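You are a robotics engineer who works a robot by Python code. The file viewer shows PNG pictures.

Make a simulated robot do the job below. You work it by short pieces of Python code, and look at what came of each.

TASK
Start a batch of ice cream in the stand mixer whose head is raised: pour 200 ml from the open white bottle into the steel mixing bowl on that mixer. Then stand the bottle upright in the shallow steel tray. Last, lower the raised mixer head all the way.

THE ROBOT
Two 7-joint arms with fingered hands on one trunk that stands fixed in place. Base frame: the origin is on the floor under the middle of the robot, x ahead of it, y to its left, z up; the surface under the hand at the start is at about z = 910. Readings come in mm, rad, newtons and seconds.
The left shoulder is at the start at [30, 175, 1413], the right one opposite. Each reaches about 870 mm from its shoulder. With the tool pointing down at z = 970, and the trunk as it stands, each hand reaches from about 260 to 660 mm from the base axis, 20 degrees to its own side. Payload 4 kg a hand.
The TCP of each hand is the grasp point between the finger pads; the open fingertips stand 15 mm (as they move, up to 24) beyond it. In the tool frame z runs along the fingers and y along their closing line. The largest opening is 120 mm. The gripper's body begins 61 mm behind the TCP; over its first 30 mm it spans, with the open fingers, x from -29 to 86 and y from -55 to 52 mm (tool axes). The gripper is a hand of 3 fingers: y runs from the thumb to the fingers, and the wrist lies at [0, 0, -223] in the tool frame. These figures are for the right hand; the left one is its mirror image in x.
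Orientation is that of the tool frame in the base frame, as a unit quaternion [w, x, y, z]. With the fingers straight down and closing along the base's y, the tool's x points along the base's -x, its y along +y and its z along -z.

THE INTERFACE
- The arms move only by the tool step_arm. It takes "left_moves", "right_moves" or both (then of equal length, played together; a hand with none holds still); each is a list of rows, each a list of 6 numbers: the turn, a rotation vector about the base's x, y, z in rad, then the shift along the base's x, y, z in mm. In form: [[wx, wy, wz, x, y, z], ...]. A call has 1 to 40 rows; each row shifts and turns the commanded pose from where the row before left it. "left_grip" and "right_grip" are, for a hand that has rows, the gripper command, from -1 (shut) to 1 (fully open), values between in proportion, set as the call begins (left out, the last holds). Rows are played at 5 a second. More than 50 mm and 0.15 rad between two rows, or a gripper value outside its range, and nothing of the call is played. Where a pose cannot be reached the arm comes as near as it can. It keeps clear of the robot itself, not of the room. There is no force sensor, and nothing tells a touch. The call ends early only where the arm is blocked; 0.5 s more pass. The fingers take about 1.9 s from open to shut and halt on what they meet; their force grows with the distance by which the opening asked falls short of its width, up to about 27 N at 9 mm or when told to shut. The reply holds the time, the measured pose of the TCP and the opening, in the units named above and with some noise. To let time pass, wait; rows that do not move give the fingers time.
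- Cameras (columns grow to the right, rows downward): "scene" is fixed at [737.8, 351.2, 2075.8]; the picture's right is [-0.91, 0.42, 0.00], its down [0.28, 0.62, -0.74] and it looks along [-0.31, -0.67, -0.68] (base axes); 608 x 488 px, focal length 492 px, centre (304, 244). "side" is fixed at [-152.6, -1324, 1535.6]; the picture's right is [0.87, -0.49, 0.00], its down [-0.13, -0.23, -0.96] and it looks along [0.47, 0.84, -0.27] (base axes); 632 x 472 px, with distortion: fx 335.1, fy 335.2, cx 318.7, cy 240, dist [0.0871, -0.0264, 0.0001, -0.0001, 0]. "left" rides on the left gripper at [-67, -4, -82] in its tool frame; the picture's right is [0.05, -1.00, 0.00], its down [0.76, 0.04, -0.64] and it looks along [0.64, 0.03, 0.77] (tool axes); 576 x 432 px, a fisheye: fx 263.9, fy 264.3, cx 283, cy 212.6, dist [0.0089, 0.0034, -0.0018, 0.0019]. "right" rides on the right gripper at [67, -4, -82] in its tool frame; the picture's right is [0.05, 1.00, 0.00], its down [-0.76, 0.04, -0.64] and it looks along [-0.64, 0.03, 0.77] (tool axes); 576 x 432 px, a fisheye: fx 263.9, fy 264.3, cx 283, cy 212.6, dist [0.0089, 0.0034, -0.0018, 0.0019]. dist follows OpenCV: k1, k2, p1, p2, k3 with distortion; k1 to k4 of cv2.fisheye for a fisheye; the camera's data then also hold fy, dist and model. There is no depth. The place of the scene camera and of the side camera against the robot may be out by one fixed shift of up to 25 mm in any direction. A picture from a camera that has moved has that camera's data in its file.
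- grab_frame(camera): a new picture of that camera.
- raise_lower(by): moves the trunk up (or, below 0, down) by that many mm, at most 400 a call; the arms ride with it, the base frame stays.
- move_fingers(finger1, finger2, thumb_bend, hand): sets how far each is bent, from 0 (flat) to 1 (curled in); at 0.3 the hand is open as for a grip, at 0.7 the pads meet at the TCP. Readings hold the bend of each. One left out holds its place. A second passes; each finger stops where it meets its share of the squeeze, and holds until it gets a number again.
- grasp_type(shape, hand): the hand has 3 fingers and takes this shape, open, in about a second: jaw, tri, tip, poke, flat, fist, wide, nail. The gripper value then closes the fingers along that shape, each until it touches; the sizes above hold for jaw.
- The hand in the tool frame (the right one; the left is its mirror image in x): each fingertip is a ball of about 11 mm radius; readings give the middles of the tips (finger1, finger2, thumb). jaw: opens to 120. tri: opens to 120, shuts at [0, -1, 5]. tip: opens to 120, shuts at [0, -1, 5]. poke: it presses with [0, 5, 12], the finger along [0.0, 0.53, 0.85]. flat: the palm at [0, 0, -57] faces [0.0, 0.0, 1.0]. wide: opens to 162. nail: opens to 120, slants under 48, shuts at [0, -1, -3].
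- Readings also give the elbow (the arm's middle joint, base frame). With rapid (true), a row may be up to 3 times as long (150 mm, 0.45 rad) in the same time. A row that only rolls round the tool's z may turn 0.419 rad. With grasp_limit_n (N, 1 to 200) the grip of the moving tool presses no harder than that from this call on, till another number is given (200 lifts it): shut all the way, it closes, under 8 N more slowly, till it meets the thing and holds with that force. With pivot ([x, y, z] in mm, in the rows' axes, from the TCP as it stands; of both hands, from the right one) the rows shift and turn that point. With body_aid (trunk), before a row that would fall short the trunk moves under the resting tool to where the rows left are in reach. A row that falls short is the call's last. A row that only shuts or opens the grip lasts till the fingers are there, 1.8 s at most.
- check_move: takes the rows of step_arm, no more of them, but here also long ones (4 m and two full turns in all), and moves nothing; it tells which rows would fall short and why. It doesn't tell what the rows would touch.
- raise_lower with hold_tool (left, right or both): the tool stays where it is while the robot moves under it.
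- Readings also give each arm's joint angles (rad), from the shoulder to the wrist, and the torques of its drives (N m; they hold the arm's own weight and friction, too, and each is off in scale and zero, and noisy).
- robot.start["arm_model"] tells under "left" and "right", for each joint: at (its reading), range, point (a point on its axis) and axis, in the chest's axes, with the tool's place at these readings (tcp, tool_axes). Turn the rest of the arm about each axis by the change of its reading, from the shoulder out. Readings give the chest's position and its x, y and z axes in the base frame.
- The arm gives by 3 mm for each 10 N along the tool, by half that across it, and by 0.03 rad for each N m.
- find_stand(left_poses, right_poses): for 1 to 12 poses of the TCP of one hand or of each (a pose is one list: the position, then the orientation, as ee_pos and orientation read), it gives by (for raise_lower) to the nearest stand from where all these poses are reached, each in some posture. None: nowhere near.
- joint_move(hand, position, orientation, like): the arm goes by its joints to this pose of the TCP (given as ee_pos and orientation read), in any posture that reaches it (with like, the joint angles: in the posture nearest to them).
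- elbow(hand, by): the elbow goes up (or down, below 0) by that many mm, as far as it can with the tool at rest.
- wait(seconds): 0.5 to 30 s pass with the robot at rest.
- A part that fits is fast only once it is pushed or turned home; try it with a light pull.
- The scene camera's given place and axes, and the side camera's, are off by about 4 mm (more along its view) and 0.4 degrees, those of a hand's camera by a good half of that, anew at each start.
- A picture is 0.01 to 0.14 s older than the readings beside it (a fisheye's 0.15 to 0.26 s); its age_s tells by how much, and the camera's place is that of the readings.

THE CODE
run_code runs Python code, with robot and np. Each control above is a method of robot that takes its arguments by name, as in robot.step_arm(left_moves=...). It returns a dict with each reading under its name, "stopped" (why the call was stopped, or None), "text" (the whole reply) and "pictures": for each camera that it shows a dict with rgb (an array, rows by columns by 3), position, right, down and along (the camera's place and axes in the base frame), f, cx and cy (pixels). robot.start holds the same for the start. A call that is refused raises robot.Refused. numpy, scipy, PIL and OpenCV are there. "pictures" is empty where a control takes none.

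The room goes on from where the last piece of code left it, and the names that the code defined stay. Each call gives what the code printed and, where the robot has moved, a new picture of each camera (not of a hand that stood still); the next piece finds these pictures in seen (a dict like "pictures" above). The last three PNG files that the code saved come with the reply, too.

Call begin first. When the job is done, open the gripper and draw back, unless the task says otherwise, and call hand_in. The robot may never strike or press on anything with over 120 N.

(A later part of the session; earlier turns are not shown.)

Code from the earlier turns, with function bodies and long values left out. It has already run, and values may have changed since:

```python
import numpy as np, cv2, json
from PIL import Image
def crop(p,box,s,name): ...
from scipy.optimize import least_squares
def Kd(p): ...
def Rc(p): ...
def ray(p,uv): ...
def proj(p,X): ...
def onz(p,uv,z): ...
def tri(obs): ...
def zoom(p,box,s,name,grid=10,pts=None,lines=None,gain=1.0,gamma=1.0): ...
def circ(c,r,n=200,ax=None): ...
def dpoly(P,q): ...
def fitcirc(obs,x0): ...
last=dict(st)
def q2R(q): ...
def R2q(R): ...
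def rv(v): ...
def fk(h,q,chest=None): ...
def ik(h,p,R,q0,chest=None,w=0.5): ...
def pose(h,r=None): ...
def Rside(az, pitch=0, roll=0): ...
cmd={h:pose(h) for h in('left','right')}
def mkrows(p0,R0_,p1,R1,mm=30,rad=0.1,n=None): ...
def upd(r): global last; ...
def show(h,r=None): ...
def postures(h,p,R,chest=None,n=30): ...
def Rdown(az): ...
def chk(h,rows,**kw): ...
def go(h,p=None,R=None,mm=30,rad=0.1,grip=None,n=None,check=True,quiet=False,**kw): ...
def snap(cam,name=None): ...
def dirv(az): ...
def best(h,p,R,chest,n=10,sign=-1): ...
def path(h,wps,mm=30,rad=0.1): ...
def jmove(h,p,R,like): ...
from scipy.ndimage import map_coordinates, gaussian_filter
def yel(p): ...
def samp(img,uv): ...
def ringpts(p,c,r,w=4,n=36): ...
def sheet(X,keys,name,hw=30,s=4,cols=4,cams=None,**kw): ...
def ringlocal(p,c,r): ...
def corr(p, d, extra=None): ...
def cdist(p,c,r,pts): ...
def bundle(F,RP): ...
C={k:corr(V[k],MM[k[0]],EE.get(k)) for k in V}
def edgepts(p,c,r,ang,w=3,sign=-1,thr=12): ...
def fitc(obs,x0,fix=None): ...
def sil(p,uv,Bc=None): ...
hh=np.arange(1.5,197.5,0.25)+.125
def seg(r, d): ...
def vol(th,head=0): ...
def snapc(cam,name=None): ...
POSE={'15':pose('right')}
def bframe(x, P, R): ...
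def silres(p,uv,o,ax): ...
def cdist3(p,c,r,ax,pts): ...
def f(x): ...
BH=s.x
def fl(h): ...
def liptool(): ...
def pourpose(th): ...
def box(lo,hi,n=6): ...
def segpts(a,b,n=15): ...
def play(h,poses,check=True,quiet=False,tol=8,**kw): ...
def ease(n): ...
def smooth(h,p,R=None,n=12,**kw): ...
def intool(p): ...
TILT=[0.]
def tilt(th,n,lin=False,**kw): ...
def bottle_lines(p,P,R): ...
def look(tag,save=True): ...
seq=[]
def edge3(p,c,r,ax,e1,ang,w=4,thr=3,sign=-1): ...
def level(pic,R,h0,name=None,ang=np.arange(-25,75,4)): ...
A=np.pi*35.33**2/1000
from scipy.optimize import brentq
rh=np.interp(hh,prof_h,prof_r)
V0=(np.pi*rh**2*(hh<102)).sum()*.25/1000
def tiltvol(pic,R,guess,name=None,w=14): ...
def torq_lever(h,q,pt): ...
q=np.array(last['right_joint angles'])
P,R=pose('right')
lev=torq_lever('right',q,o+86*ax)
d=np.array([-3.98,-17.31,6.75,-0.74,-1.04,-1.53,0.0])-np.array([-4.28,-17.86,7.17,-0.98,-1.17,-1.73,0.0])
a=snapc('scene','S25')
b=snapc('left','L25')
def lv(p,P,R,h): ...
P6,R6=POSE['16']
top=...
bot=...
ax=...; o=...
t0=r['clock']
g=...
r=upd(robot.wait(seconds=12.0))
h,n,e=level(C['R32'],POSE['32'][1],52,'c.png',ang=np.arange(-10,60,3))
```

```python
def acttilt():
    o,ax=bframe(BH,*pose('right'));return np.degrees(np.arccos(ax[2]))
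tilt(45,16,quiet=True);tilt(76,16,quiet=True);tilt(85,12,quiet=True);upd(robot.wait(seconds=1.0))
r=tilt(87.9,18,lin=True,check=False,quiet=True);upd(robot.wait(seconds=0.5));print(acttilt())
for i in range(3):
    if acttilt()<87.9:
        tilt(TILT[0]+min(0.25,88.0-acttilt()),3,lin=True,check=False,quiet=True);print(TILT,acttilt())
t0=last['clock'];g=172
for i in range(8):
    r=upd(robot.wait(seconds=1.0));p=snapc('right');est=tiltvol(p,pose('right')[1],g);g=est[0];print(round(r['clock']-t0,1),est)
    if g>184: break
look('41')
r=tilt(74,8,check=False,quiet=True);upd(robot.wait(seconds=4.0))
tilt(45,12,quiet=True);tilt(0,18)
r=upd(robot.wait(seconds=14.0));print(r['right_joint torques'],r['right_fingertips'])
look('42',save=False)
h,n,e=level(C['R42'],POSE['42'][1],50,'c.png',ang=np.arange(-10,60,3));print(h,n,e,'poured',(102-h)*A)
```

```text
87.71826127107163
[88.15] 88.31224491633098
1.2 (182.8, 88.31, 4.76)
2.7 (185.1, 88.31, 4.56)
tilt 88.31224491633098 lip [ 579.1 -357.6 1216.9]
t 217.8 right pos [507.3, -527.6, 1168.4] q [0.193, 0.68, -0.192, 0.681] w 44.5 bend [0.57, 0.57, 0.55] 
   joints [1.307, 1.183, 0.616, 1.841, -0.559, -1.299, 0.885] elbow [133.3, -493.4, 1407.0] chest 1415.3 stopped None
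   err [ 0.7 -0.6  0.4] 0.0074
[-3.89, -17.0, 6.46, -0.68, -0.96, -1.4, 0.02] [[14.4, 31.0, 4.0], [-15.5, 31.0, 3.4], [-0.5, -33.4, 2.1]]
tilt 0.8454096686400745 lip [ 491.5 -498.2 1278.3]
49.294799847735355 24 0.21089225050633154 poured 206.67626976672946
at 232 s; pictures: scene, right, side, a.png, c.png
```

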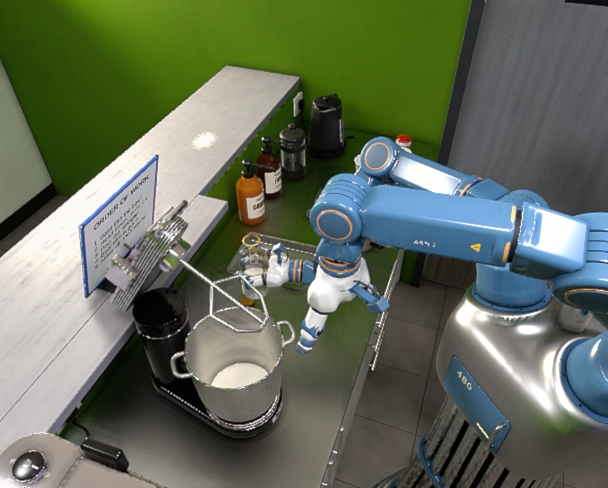

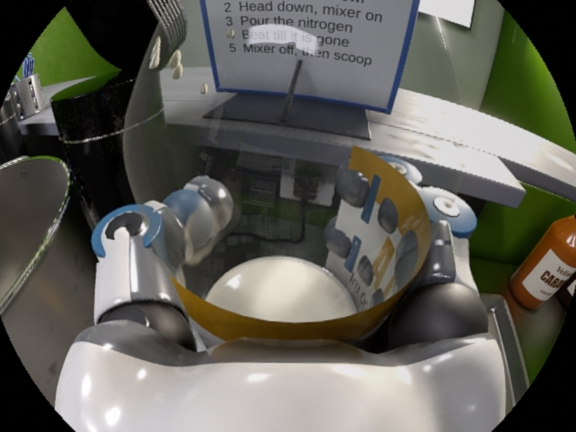

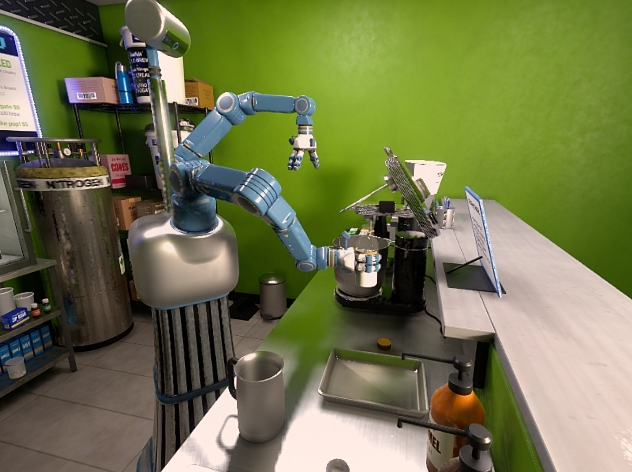

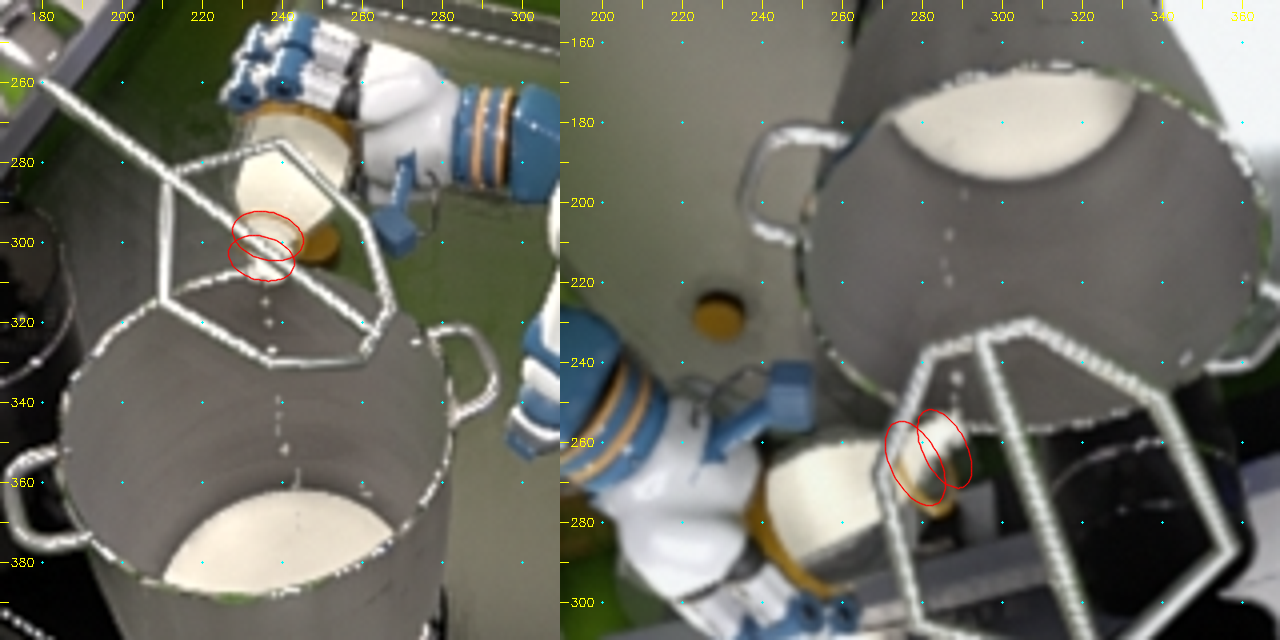

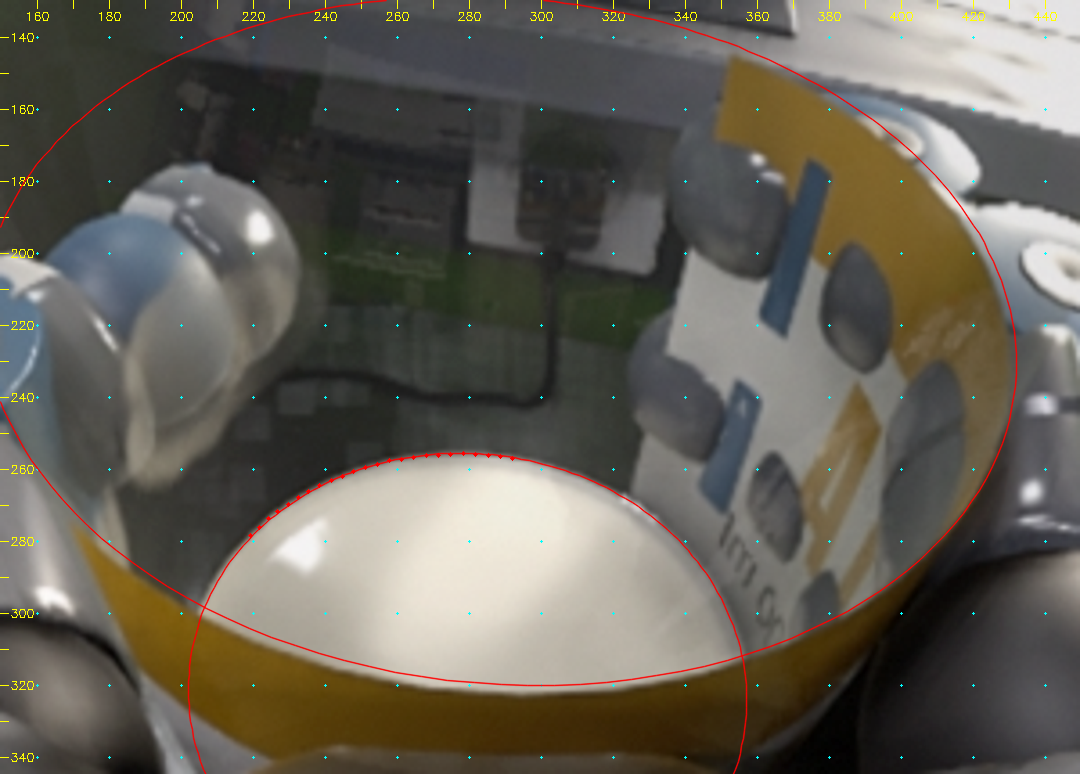

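```python
def rect(x):
    c=np.array([x[0],x[1],x[2]]);a=dirv(x[3]);b=dirv(x[3]+90)
    P=[c+sa*x[4]/2*a+sb*x[5]/2*b for sa,sb in((1,1),(1,-1),(-1,-1),(-1,1),(1,1))]
    return np.vstack([np.linspace(p,q,15) for p,q in zip(P[:-1],P[1:])])
x=np.array([343,-740,938,-44,255,200.])
ims=[zoom(C['R8'],(225,110,385,280),3.4,None,lines=[proj(C['R8'],rect(x))]),zoom(C['R3'],(165,105,325,275),3.4,None,lines=[proj(C['R3'],rect(x))])]
im2=[zoom(C['R11'],(240,70,400,240),3.4,None,lines=[proj(C['R11'],rect(x))]),zoom(C['D0'],(295,290,455,460),3.4,None,lines=[proj(C['D0'],rect(x))])]
Image.fromarray(np.vstack([np.hstack(ims),np.hstack(im2)])).save('a.png')
print('spout',tri([(C['R8'],(460,106)),(C['R11'],(433,46)),(C['D0'],(403,357))]))
print('pump top',tri([(C['R8'],(445,68)),(C['R11'],(416,38)),(C['D0'],(462,362))]))
```

```text
spout (array([ 252.429, -931.989, 1143.21 ]), [[-0.9, 1.8], [1.0, -0.2], [1.3, -1.1]])
pump top (array([ 324.73 , -998.716, 1150.836]), [[0.4, 0.6], [-0.1, 0.4], [0.4, -1.0]])
at 232 s; pictures: a.png
```

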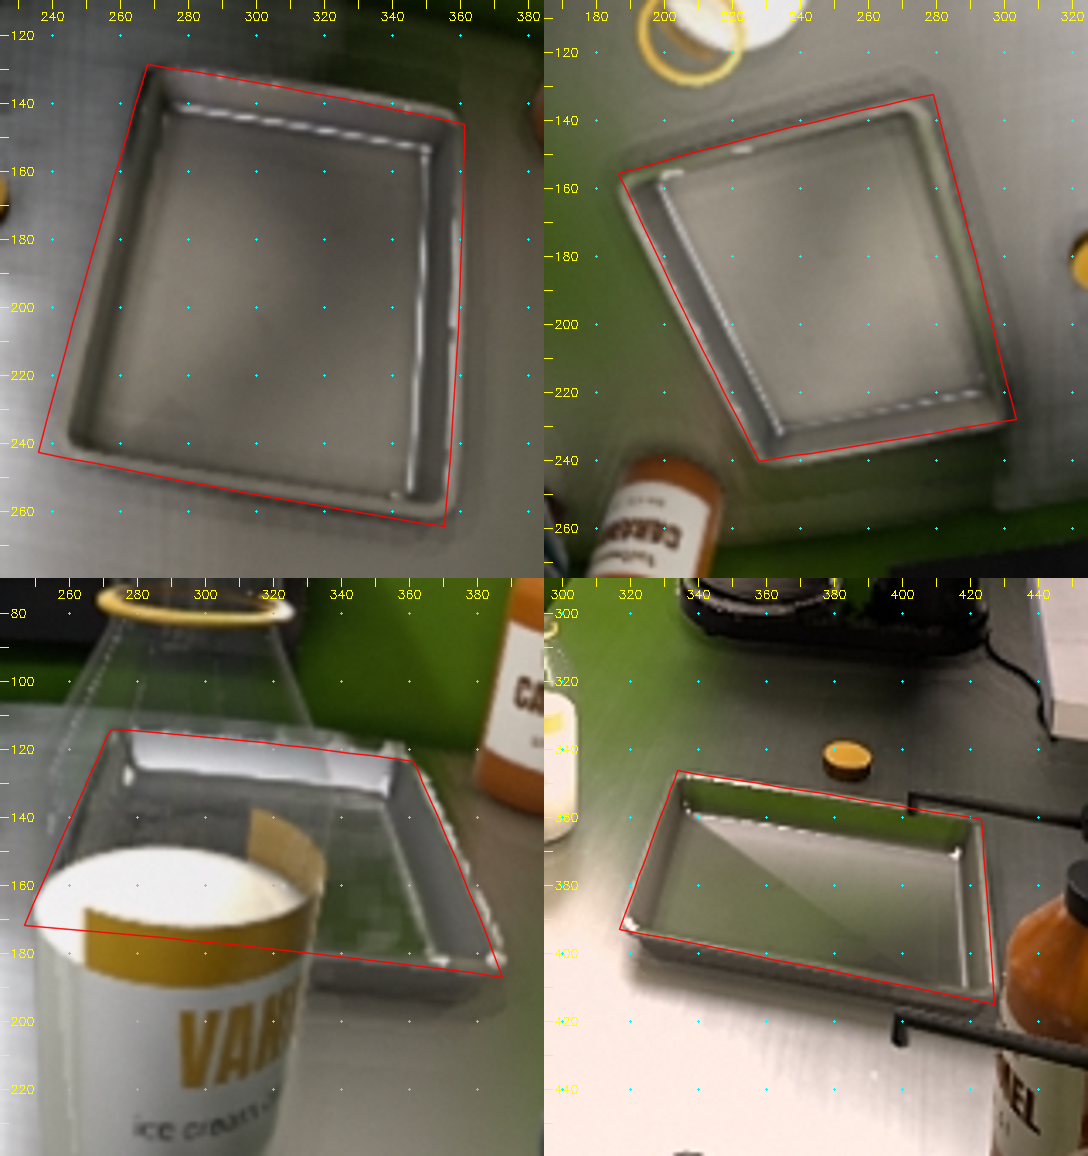

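```python
go('left',[440,-60,1580],quiet=True)
def trunk(by,**kw):
    z0=last['chest position'][2];r=upd(robot.raise_lower(by=by,**kw))
    for h in('left','right'): cmd[h]=pose(h)
    print('chest',z0,'->',r['chest position'][2],r['stopped']);show('left');show('right');return r
TAZ=-46
def bottlepose(xy,zb,az):
    R=Rside(az,0);a=np.array([1,BH[3],BH[4]]);a/=np.linalg.norm(a);aw=R@a
    R=rv(np.cross(aw,[0,0,1.]))@R
    return np.r_[xy,zb]-R@BH[:3],R
TC=np.array([338,-738.])
smooth('right',*bottlepose([400,-640],1075,-42),n=14)
trunk(-90)
smooth('right',*bottlepose(TC,975,TAZ),n=14)
```

```text
t 236.4 right pos [419.3, -658.0, 1163.4] q [0.25, 0.667, -0.253, 0.654] w 44.2 bend [0.57, 0.57, 0.55] 
   joints [1.487, 1.117, 0.578, 1.719, -0.588, -1.199, 1.068] elbow [78.0, -508.3, 1419.5] chest 1415.3 stopped None
   err [-1.6 -0.4  1.3] 0.0085
chest 1415.3 -> 1322.2 None
t 238.1 left pos [439.0, -59.9, 1492.2] q [0.0, 0.828, -0.56, -0.001] w 119.9 bend [0.3, 0.3, 0.3] 
   joints [-0.599, 0.689, 0.265, 0.843, -0.422, 1.874, -2.011] elbow [221.0, 120.7, 1589.9] chest 1322.2 stopped None
t 238.1 right pos [420.4, -659.1, 1074.1] q [0.25, 0.666, -0.253, 0.655] w 44.2 bend [0.57, 0.57, 0.55] 
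   joints [1.497, 1.115, 0.597, 1.724, -0.59, -1.192, 1.054] elbow [73.3, -507.1, 1329.9] chest 1322.2 stopped None
t 241.0 right pos [356.8, -756.8, 1061.2] q [0.272, 0.656, -0.278, 0.647] w 44.2 bend [0.57, 0.57, 0.55] 
   joints [1.583, 1.147, 0.553, 1.471, -0.709, -1.054, 1.278] elbow [44.7, -508.9, 1318.0] chest 1322.1 stopped None
   err [-0.8  0.2 -0.9] 0.0041
at 241 s; pictures: scene, right, left, side
```

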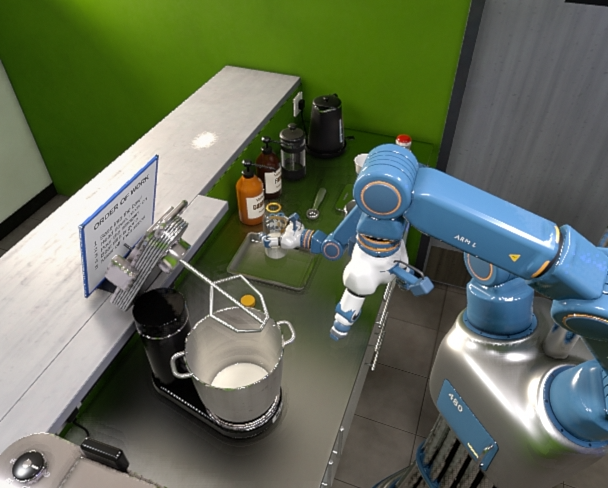

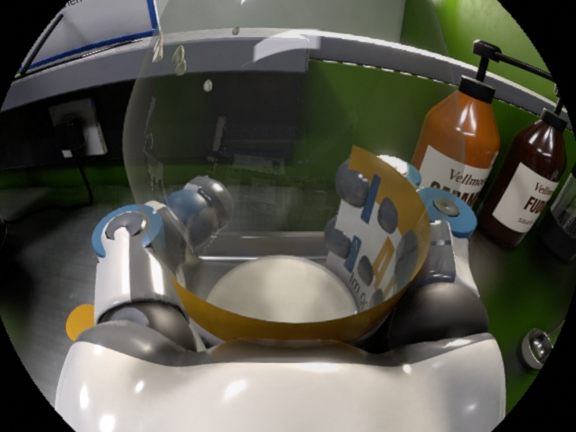

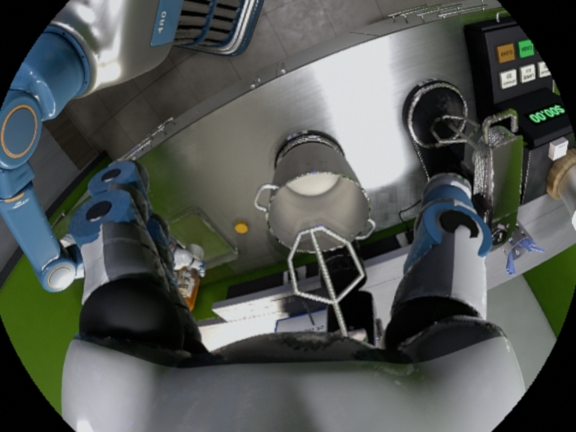

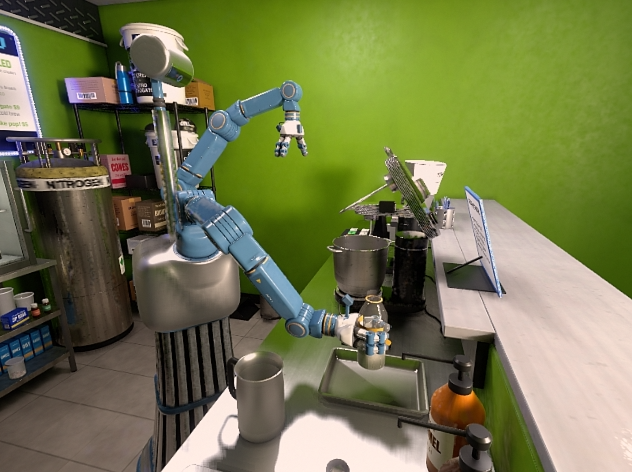

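```python
smooth('right',*bottlepose(TC,924,TAZ),n=12)
r=upd(robot.wait(seconds=0.5));T0=np.array(r['right_joint torques']);print(T0)
q=np.array(r['right_joint angles']);lev=torq_lever('right',q,np.r_[TC,950]);print(lev)
for zb in np.arange(922,909,-1.5):
    r=play('right',[bottlepose(TC,zb,TAZ)],check=False,quiet=True);T=np.array(r['right_joint torques'])
    o,ax=bframe(BH,*pose('right'));m=((T-T0)/lev)[[1,4,5]]
    print(zb,o.round(1),T,'kg',m.round(2))
    if np.median(m)>0.2 or np.median(m)<-0.2: break
```

```text
t 243.7 right pos [357.4, -756.2, 1010.0] q [0.271, 0.656, -0.278, 0.647] w 44.2 bend [0.57, 0.57, 0.55] 
   joints [1.55, 1.286, 0.518, 1.318, -0.766, -1.063, 1.316] elbow [54.0, -504.0, 1270.4] chest 1322.1 stopped None
   err [-0.2  0.8 -1.1] 0.0057
[ -1.94 -20.06   5.    -2.89  -0.35  -1.77   0.  ]
[ 1.038  5.588 -2.895  1.942  0.441  1.866  0.019]
922.0 [ 338.7 -737.8  918.6] [ -2.2  -19.68   4.89  -3.14  -0.39  -1.83   0.02] kg [ 0.07 -0.09 -0.03]
920.5 [ 337.3 -736.6  917.8] [ -2.25 -20.09   5.12  -2.81  -0.27  -1.81  -0.02] kg [-0.01  0.18 -0.02]
919.0 [ 339.6 -737.2  918.6] [ -2.23 -19.54   4.8   -3.16  -0.37  -1.76   0.01] kg [ 0.09 -0.05  0.01]
917.5 [ 337.7 -736.   915.5] [ -2.36 -19.54   4.84  -3.13  -0.39  -1.82   0.03] kg [ 0.09 -0.09 -0.03]
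916.0 [ 337.8 -737.1  915.8] [ -2.19 -19.96   4.77  -2.65  -0.33  -1.63   0.  ] kg [0.02 0.05 0.08]
914.5 [ 337.5 -736.9  915.6] [ -1.63 -17.11   3.65  -2.5   -0.21  -0.82   0.  ] kg [0.53 0.32 0.51]
at 248 s; pictures: scene, right, side
```

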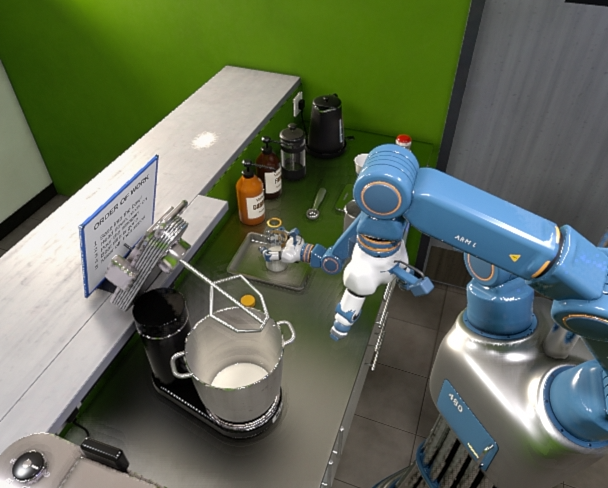

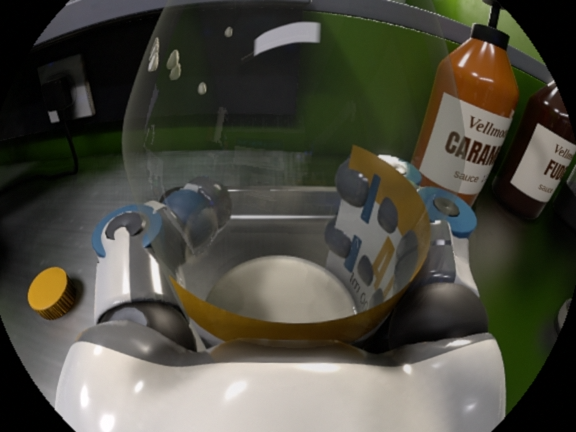

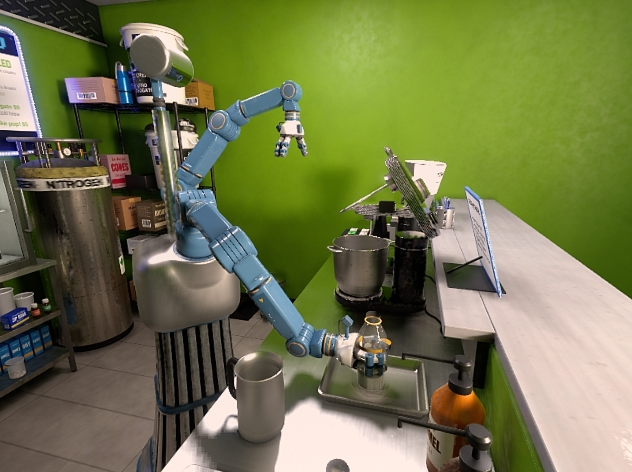

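```python
for g in(-0.15,0.2,0.6,1.0):
    r=upd(robot.step_arm(right_moves=[[0]*6]*3,right_grip=g));print(g,r['right_gripper_width'],r['right_bend'])
r=upd(robot.wait(seconds=1.0));show('right');print(r['right_joint torques'])
p=snapc('right','R50')
```

```text
-0.15 51.9 [0.55, 0.55, 0.53]
0.2 72.6 [0.46, 0.46, 0.46]
0.6 95.9 [0.38, 0.38, 0.38]
1.0 118.5 [0.3, 0.29, 0.31]
t 253.7 right pos [358.5, -755.8, 1001.3] q [0.272, 0.656, -0.278, 0.647] w 118.5 bend [0.3, 0.29, 0.31] 
   joints [1.541, 1.314, 0.513, 1.288, -0.777, -1.063, 1.323] elbow [56.7, -502.7, 1261.9] chest 1322.1 stopped None
[-1.96, -18.5, 4.3, -2.61, -0.27, -1.3, 0.01]
at 254 s; pictures: scene, right, side
```

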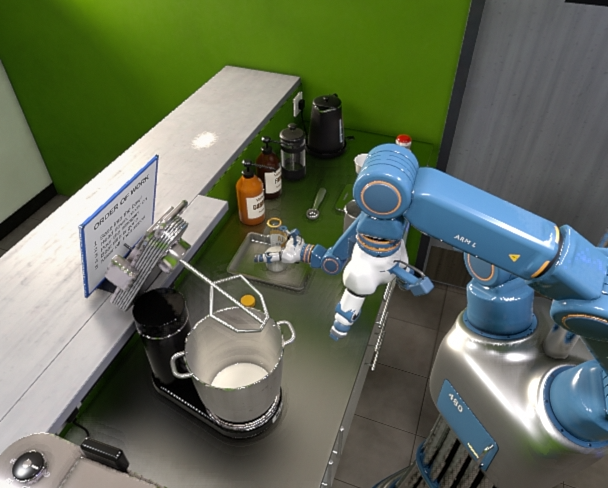

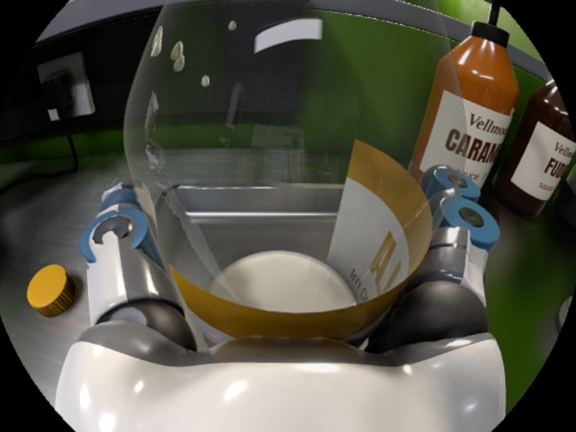

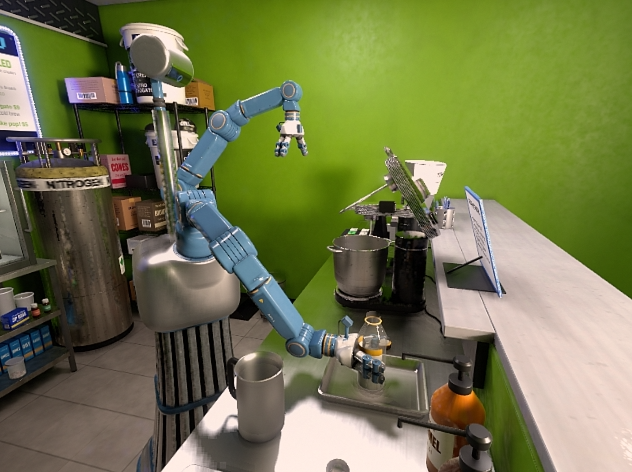

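```python
P,R=cmd['right']
smooth('right',P-30*dirv(TAZ)+[0,0,2],n=6,quiet=True)
smooth('right',P-100*dirv(TAZ)+[0,0,20],n=8)
robot.wait(seconds=1);snapc('right','R51')
smooth('right',P-130*dirv(TAZ)+[0,0,75],n=8)
robot.wait(seconds=1);snapc('right','R52')
smooth('right',P-105*dirv(TAZ)+[0,0,165],Rside(TAZ,15),n=10)
robot.wait(seconds=1);snapc('right','R53')
c=np.r_[TC,915.6+50]
Image.fromarray(np.hstack([zoom(C[k],(200,20,380,330),2.6,None,lines=[proj(C[k],circ(c,35.33)),proj(C[k],circ(np.r_[TC,915.6+180.9],20))]) for k in('R51','R52','R53')])).save('a.png')
```

```text
t 257.1 right pos [287.9, -684.8, 1019.4] q [0.272, 0.656, -0.279, 0.646] w 118.5 bend [0.3, 0.29, 0.31] 
   joints [1.705, 1.182, 0.482, 1.724, -0.798, -1.299, 1.203] elbow [0.2, -505.1, 1303.9] chest 1322.1 stopped None
   err [-0.3  0.3 -2.2] 0.0034
t 260.0 right pos [268.4, -662.7, 1075.8] q [0.271, 0.657, -0.278, 0.646] w 118.5 bend [0.3, 0.29, 0.31] 
   joints [1.778, 1.016, 0.503, 1.958, -0.773, -1.351, 1.173] elbow [-18.9, -505.2, 1363.1] chest 1322.1 stopped None
   err [ 1.1  0.8 -0.8] 0.0065
t 263.5 right pos [284.5, -681.2, 1164.1] q [0.237, 0.731, -0.31, 0.559] w 118.5 bend [0.3, 0.29, 0.31] 
   joints [1.791, 0.588, 0.607, 2.105, -0.51, -0.949, 1.29] elbow [4.0, -461.1, 1494.3] chest 1321.4 stopped None
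   err [-0.2  0.3 -2.5] 0.0034
at 264 s; pictures: scene, right, side, a.png
```

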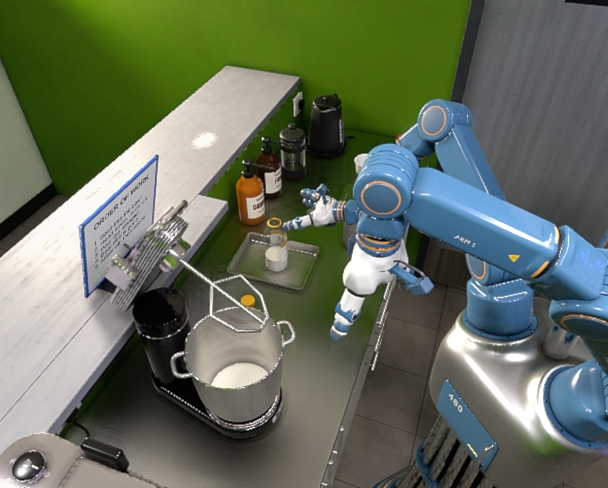

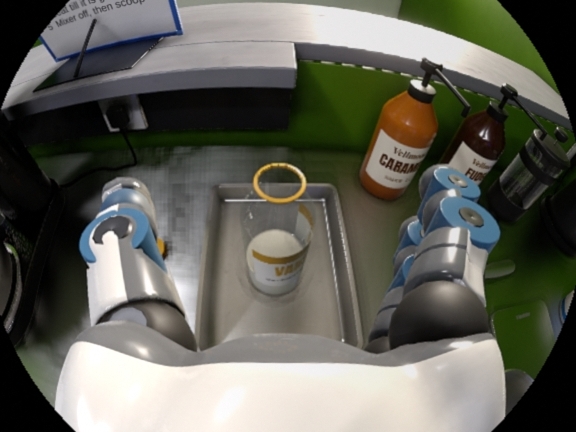

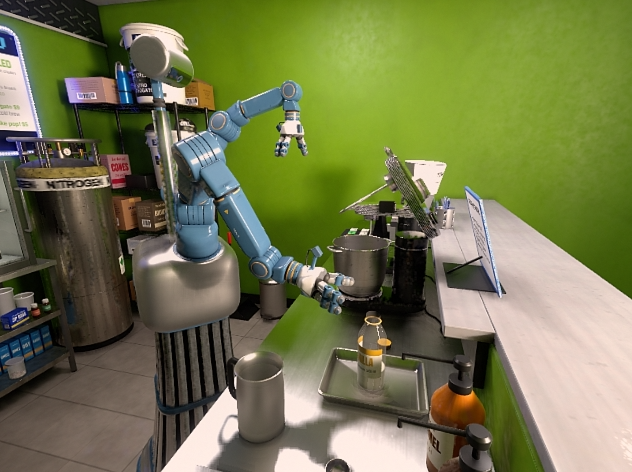

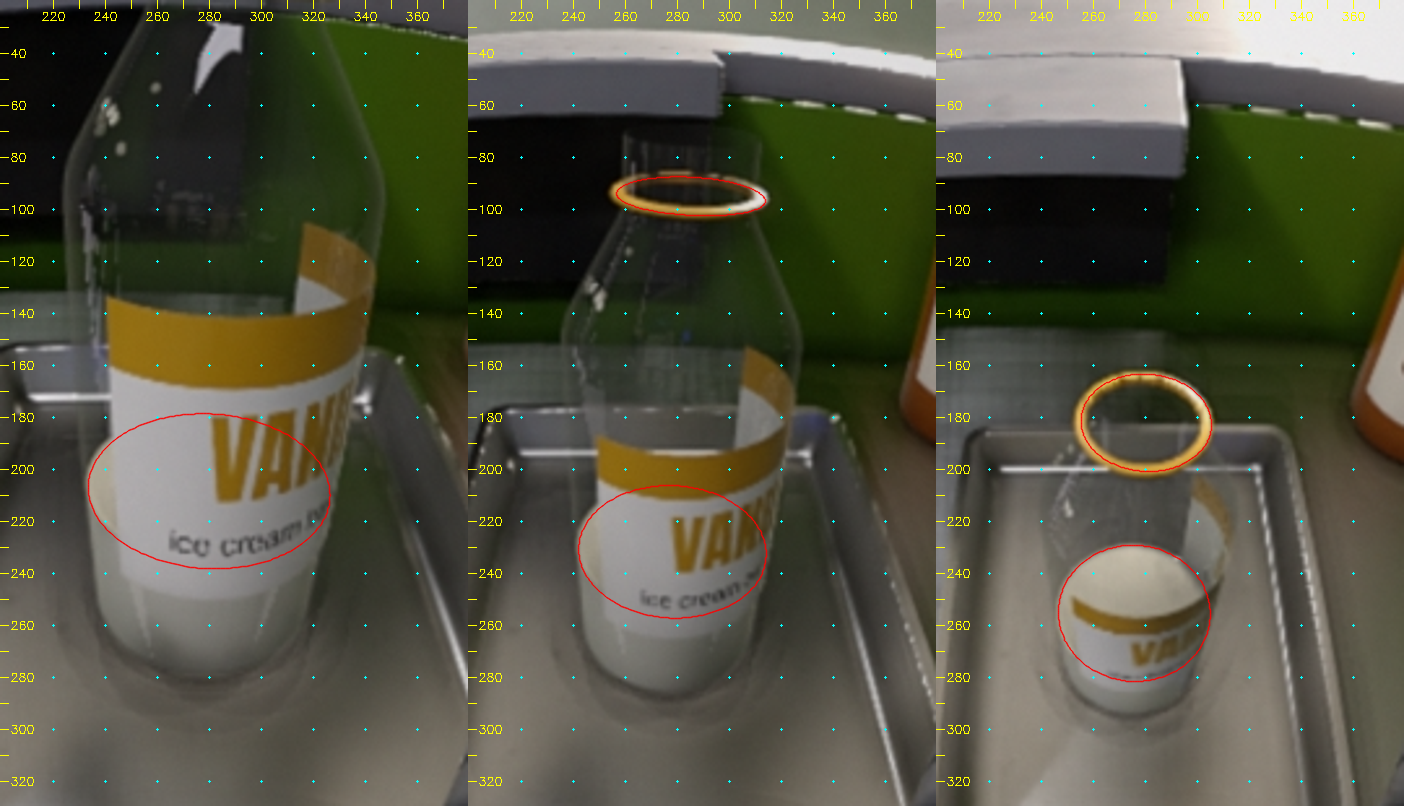

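```python
trunk(140)
robot.wait(seconds=0.5);snapc('left','L60')
go('left',[470,90,1650],Rdown(-72))
robot.wait(seconds=0.5);snapc('left','L61')
wps=[([400,-600,1400],Rside(-20,10)),([480,-520,1520],Rside(20,0))]
rows=path('right',wps,40,0.14);ok,t=chk('right',rows);print(t)
if ok:
    go('right',*wps[0]);robot.wait(seconds=0.5);snapc('right','R60')
    go('right',*wps[1]);robot.wait(seconds=0.5);snapc('right','R61')
    zoom(C['R61'],(100,0,480,340),2.9,'a.png')
zoom(C['L60'],(260,160,420,345),5.5,'b.png')
```

```text
chest 1321.4 -> 1462.4 None
t 266.7 left pos [440.2, -60.7, 1631.6] q [-0.001, 0.829, -0.56, 0.0] w 119.9 bend [0.3, 0.3, 0.3] 
   joints [-0.597, 0.691, 0.269, 0.838, -0.426, 1.878, -2.011] elbow [222.2, 122.8, 1732.3] chest 1462.4 stopped None
t 266.7 right pos [284.7, -682.6, 1303.8] q [0.238, 0.731, -0.311, 0.559] w 118.5 bend [0.3, 0.29, 0.31] 
   joints [1.801, 0.595, 0.62, 2.105, -0.51, -0.949, 1.279] elbow [0.5, -459.9, 1632.3] chest 1462.4 stopped None
t 269.0 left pos [470.2, 90.0, 1650.8] q [0.003, 0.807, -0.59, 0.0] w 119.9 bend [0.3, 0.3, 0.3] 
   joints [-0.332, 0.522, 0.257, 0.89, -0.442, 1.908, -2.379] elbow [215.6, 201.4, 1743.4] chest 1462.6 stopped None
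   err [0.2 0.  0.8] 0.0085
every row is in reach
right fingertips at the last pose, as now bent (base frame): [[507.0, -583.0, 1535.0], [509.0, -584.0, 1504.0], [458.0, -450.0, 1521.0]]
t 271.3 right pos [397.6, -599.6, 1400.6] q [0.111, 0.754, -0.136, 0.633] w 118.5 bend [0.3, 0.29, 0.31] 
   joints [1.782, 0.435, 0.794, 2.086, -0.913, -0.789, 1.581] elbow [23.6, -431.3, 1680.0] chest 1462.6 stopped None
   err [-2.4  0.4  0.6] 0.0061
t 273.9 right pos [479.6, -515.7, 1520.9] q [-0.124, 0.698, 0.121, 0.695] w 118.5 bend [0.3, 0.29, 0.31] 
   joints [1.639, 0.49, 0.876, 1.662, -1.857, -0.993, 2.426] elbow [43.4, -443.3, 1667.8] chest 1464.0 stopped None
   err [-0.4  4.3  0.9] 0.0061
at 274 s; pictures: scene, right, left, side, a.png, b.png
```

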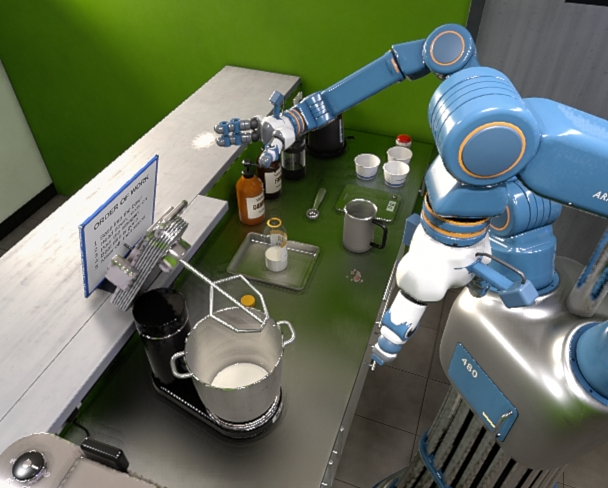

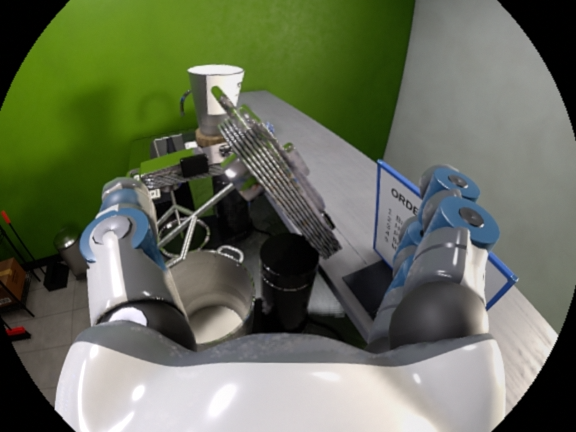

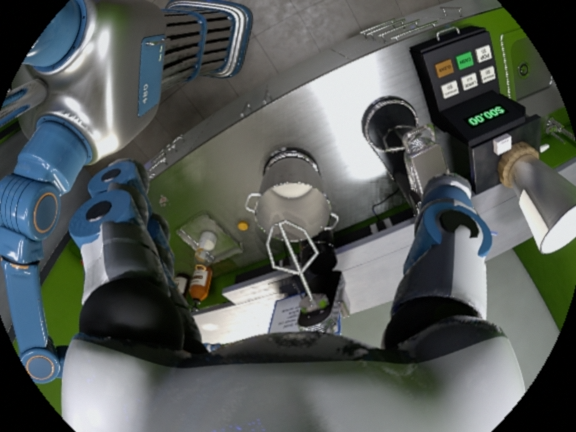

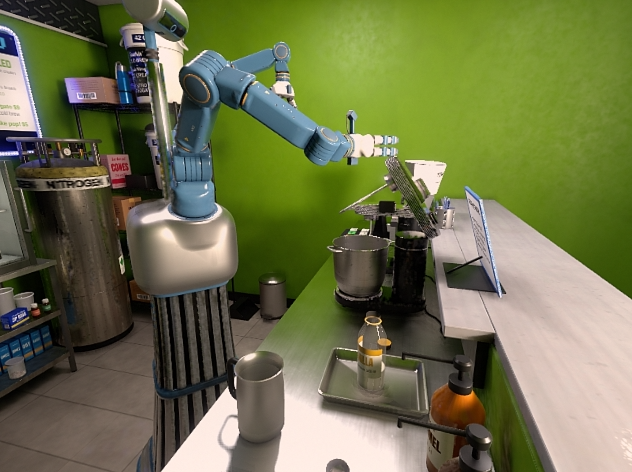

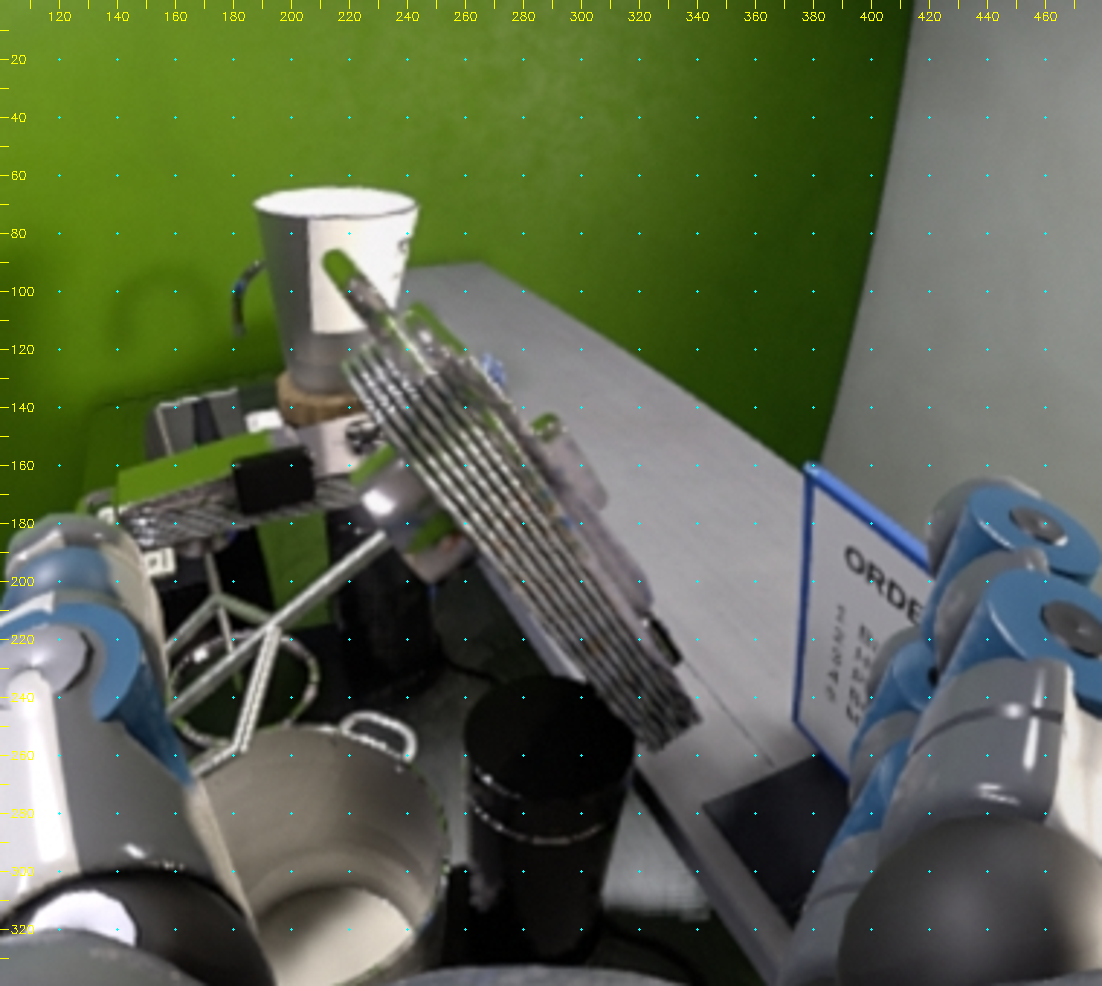

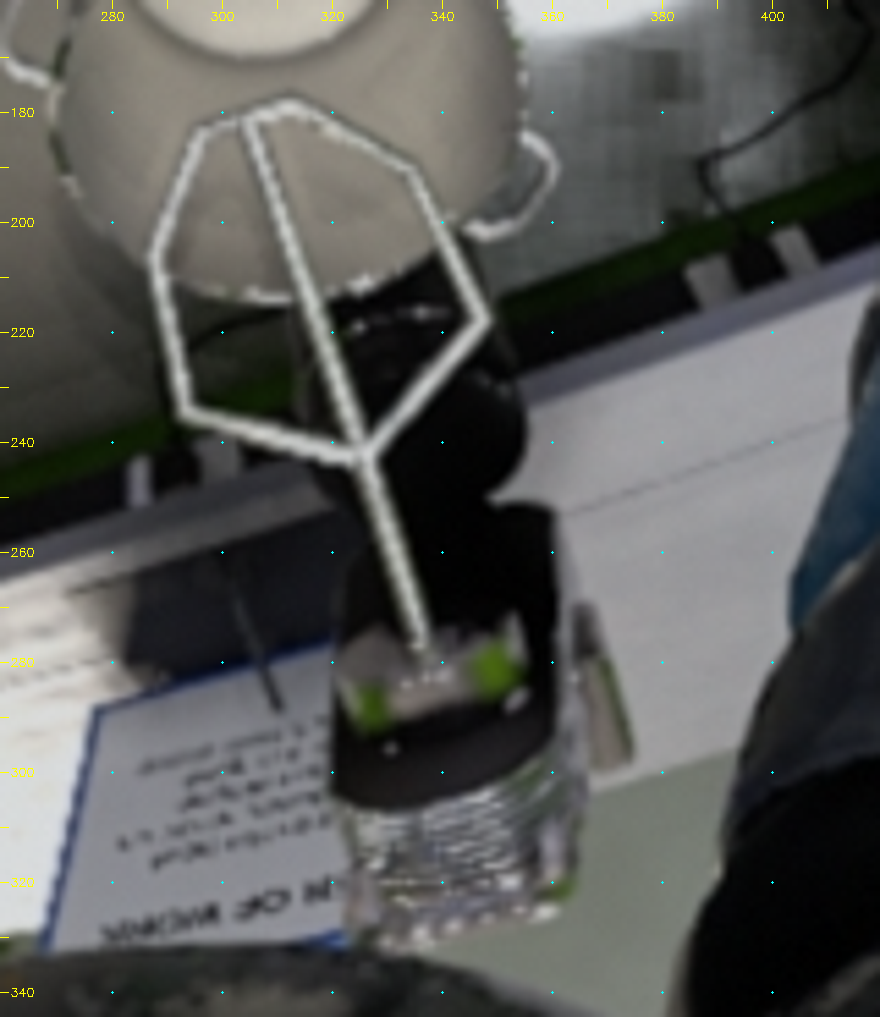

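```python
vs={'R62':([530,-430,1510],Rside(10,0)),'R63':([540,-310,1510],Rside(-35,0)),'R64':([600,-400,1620],Rside(-25,15))}
rows=path('right',list(vs.values()),40,0.14);ok,t=chk('right',rows);print(t)
if ok:
    for k,w in vs.items():
        go('right',*w);robot.wait(seconds=0.7);snapc('right',k)
    zoom(C['R62'],(130,40,450,340),3.4,'a.png');zoom(C['R63'],(130,40,450,340),3.4,'b.png');zoom(C['R64'],(130,40,450,340),3.4,'c.png')
```

```text
every row is in reach
right fingertips at the last pose, as now bent (base frame): [[578.0, -466.0, 1633.0], [571.0, -463.0, 1603.0], [633.0, -334.0, 1620.0]]
t 275.7 right pos [530.8, -427.6, 1510.8] q [-0.065, 0.704, 0.062, 0.705] w 118.5 bend [0.3, 0.29, 0.31] 
   joints [1.581, 0.438, 1.031, 1.995, -1.264, -0.714, 1.866] elbow [58.1, -422.2, 1686.4] chest 1462.5 stopped None
   err [0.8 2.4 0.8] 0.0069
t 278.6 right pos [538.8, -309.8, 1510.2] q [0.21, 0.674, -0.213, 0.675] w 118.5 bend [0.3, 0.29, 0.31] 
   joints [0.75, 0.525, 0.913, 2.292, 0.503, -1.562, 0.674] elbow [182.6, -369.5, 1688.5] chest 1462.5 stopped None
   err [-1.2  0.2  0.2] 0.0055
t 281.1 right pos [597.2, -397.8, 1619.0] q [0.129, 0.774, -0.172, 0.595] w 118.5 bend [0.3, 0.29, 0.31] 
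   joints [0.986, 0.202, 0.969, 1.822, 0.998, -0.569, 0.206] elbow [103.9, -339.1, 1747.3] chest 1463.5 stopped None
   err [-2.8  2.2 -1. ] 0.0058
at 282 s; pictures: scene, right, side, a.png, b.png, c.png
```

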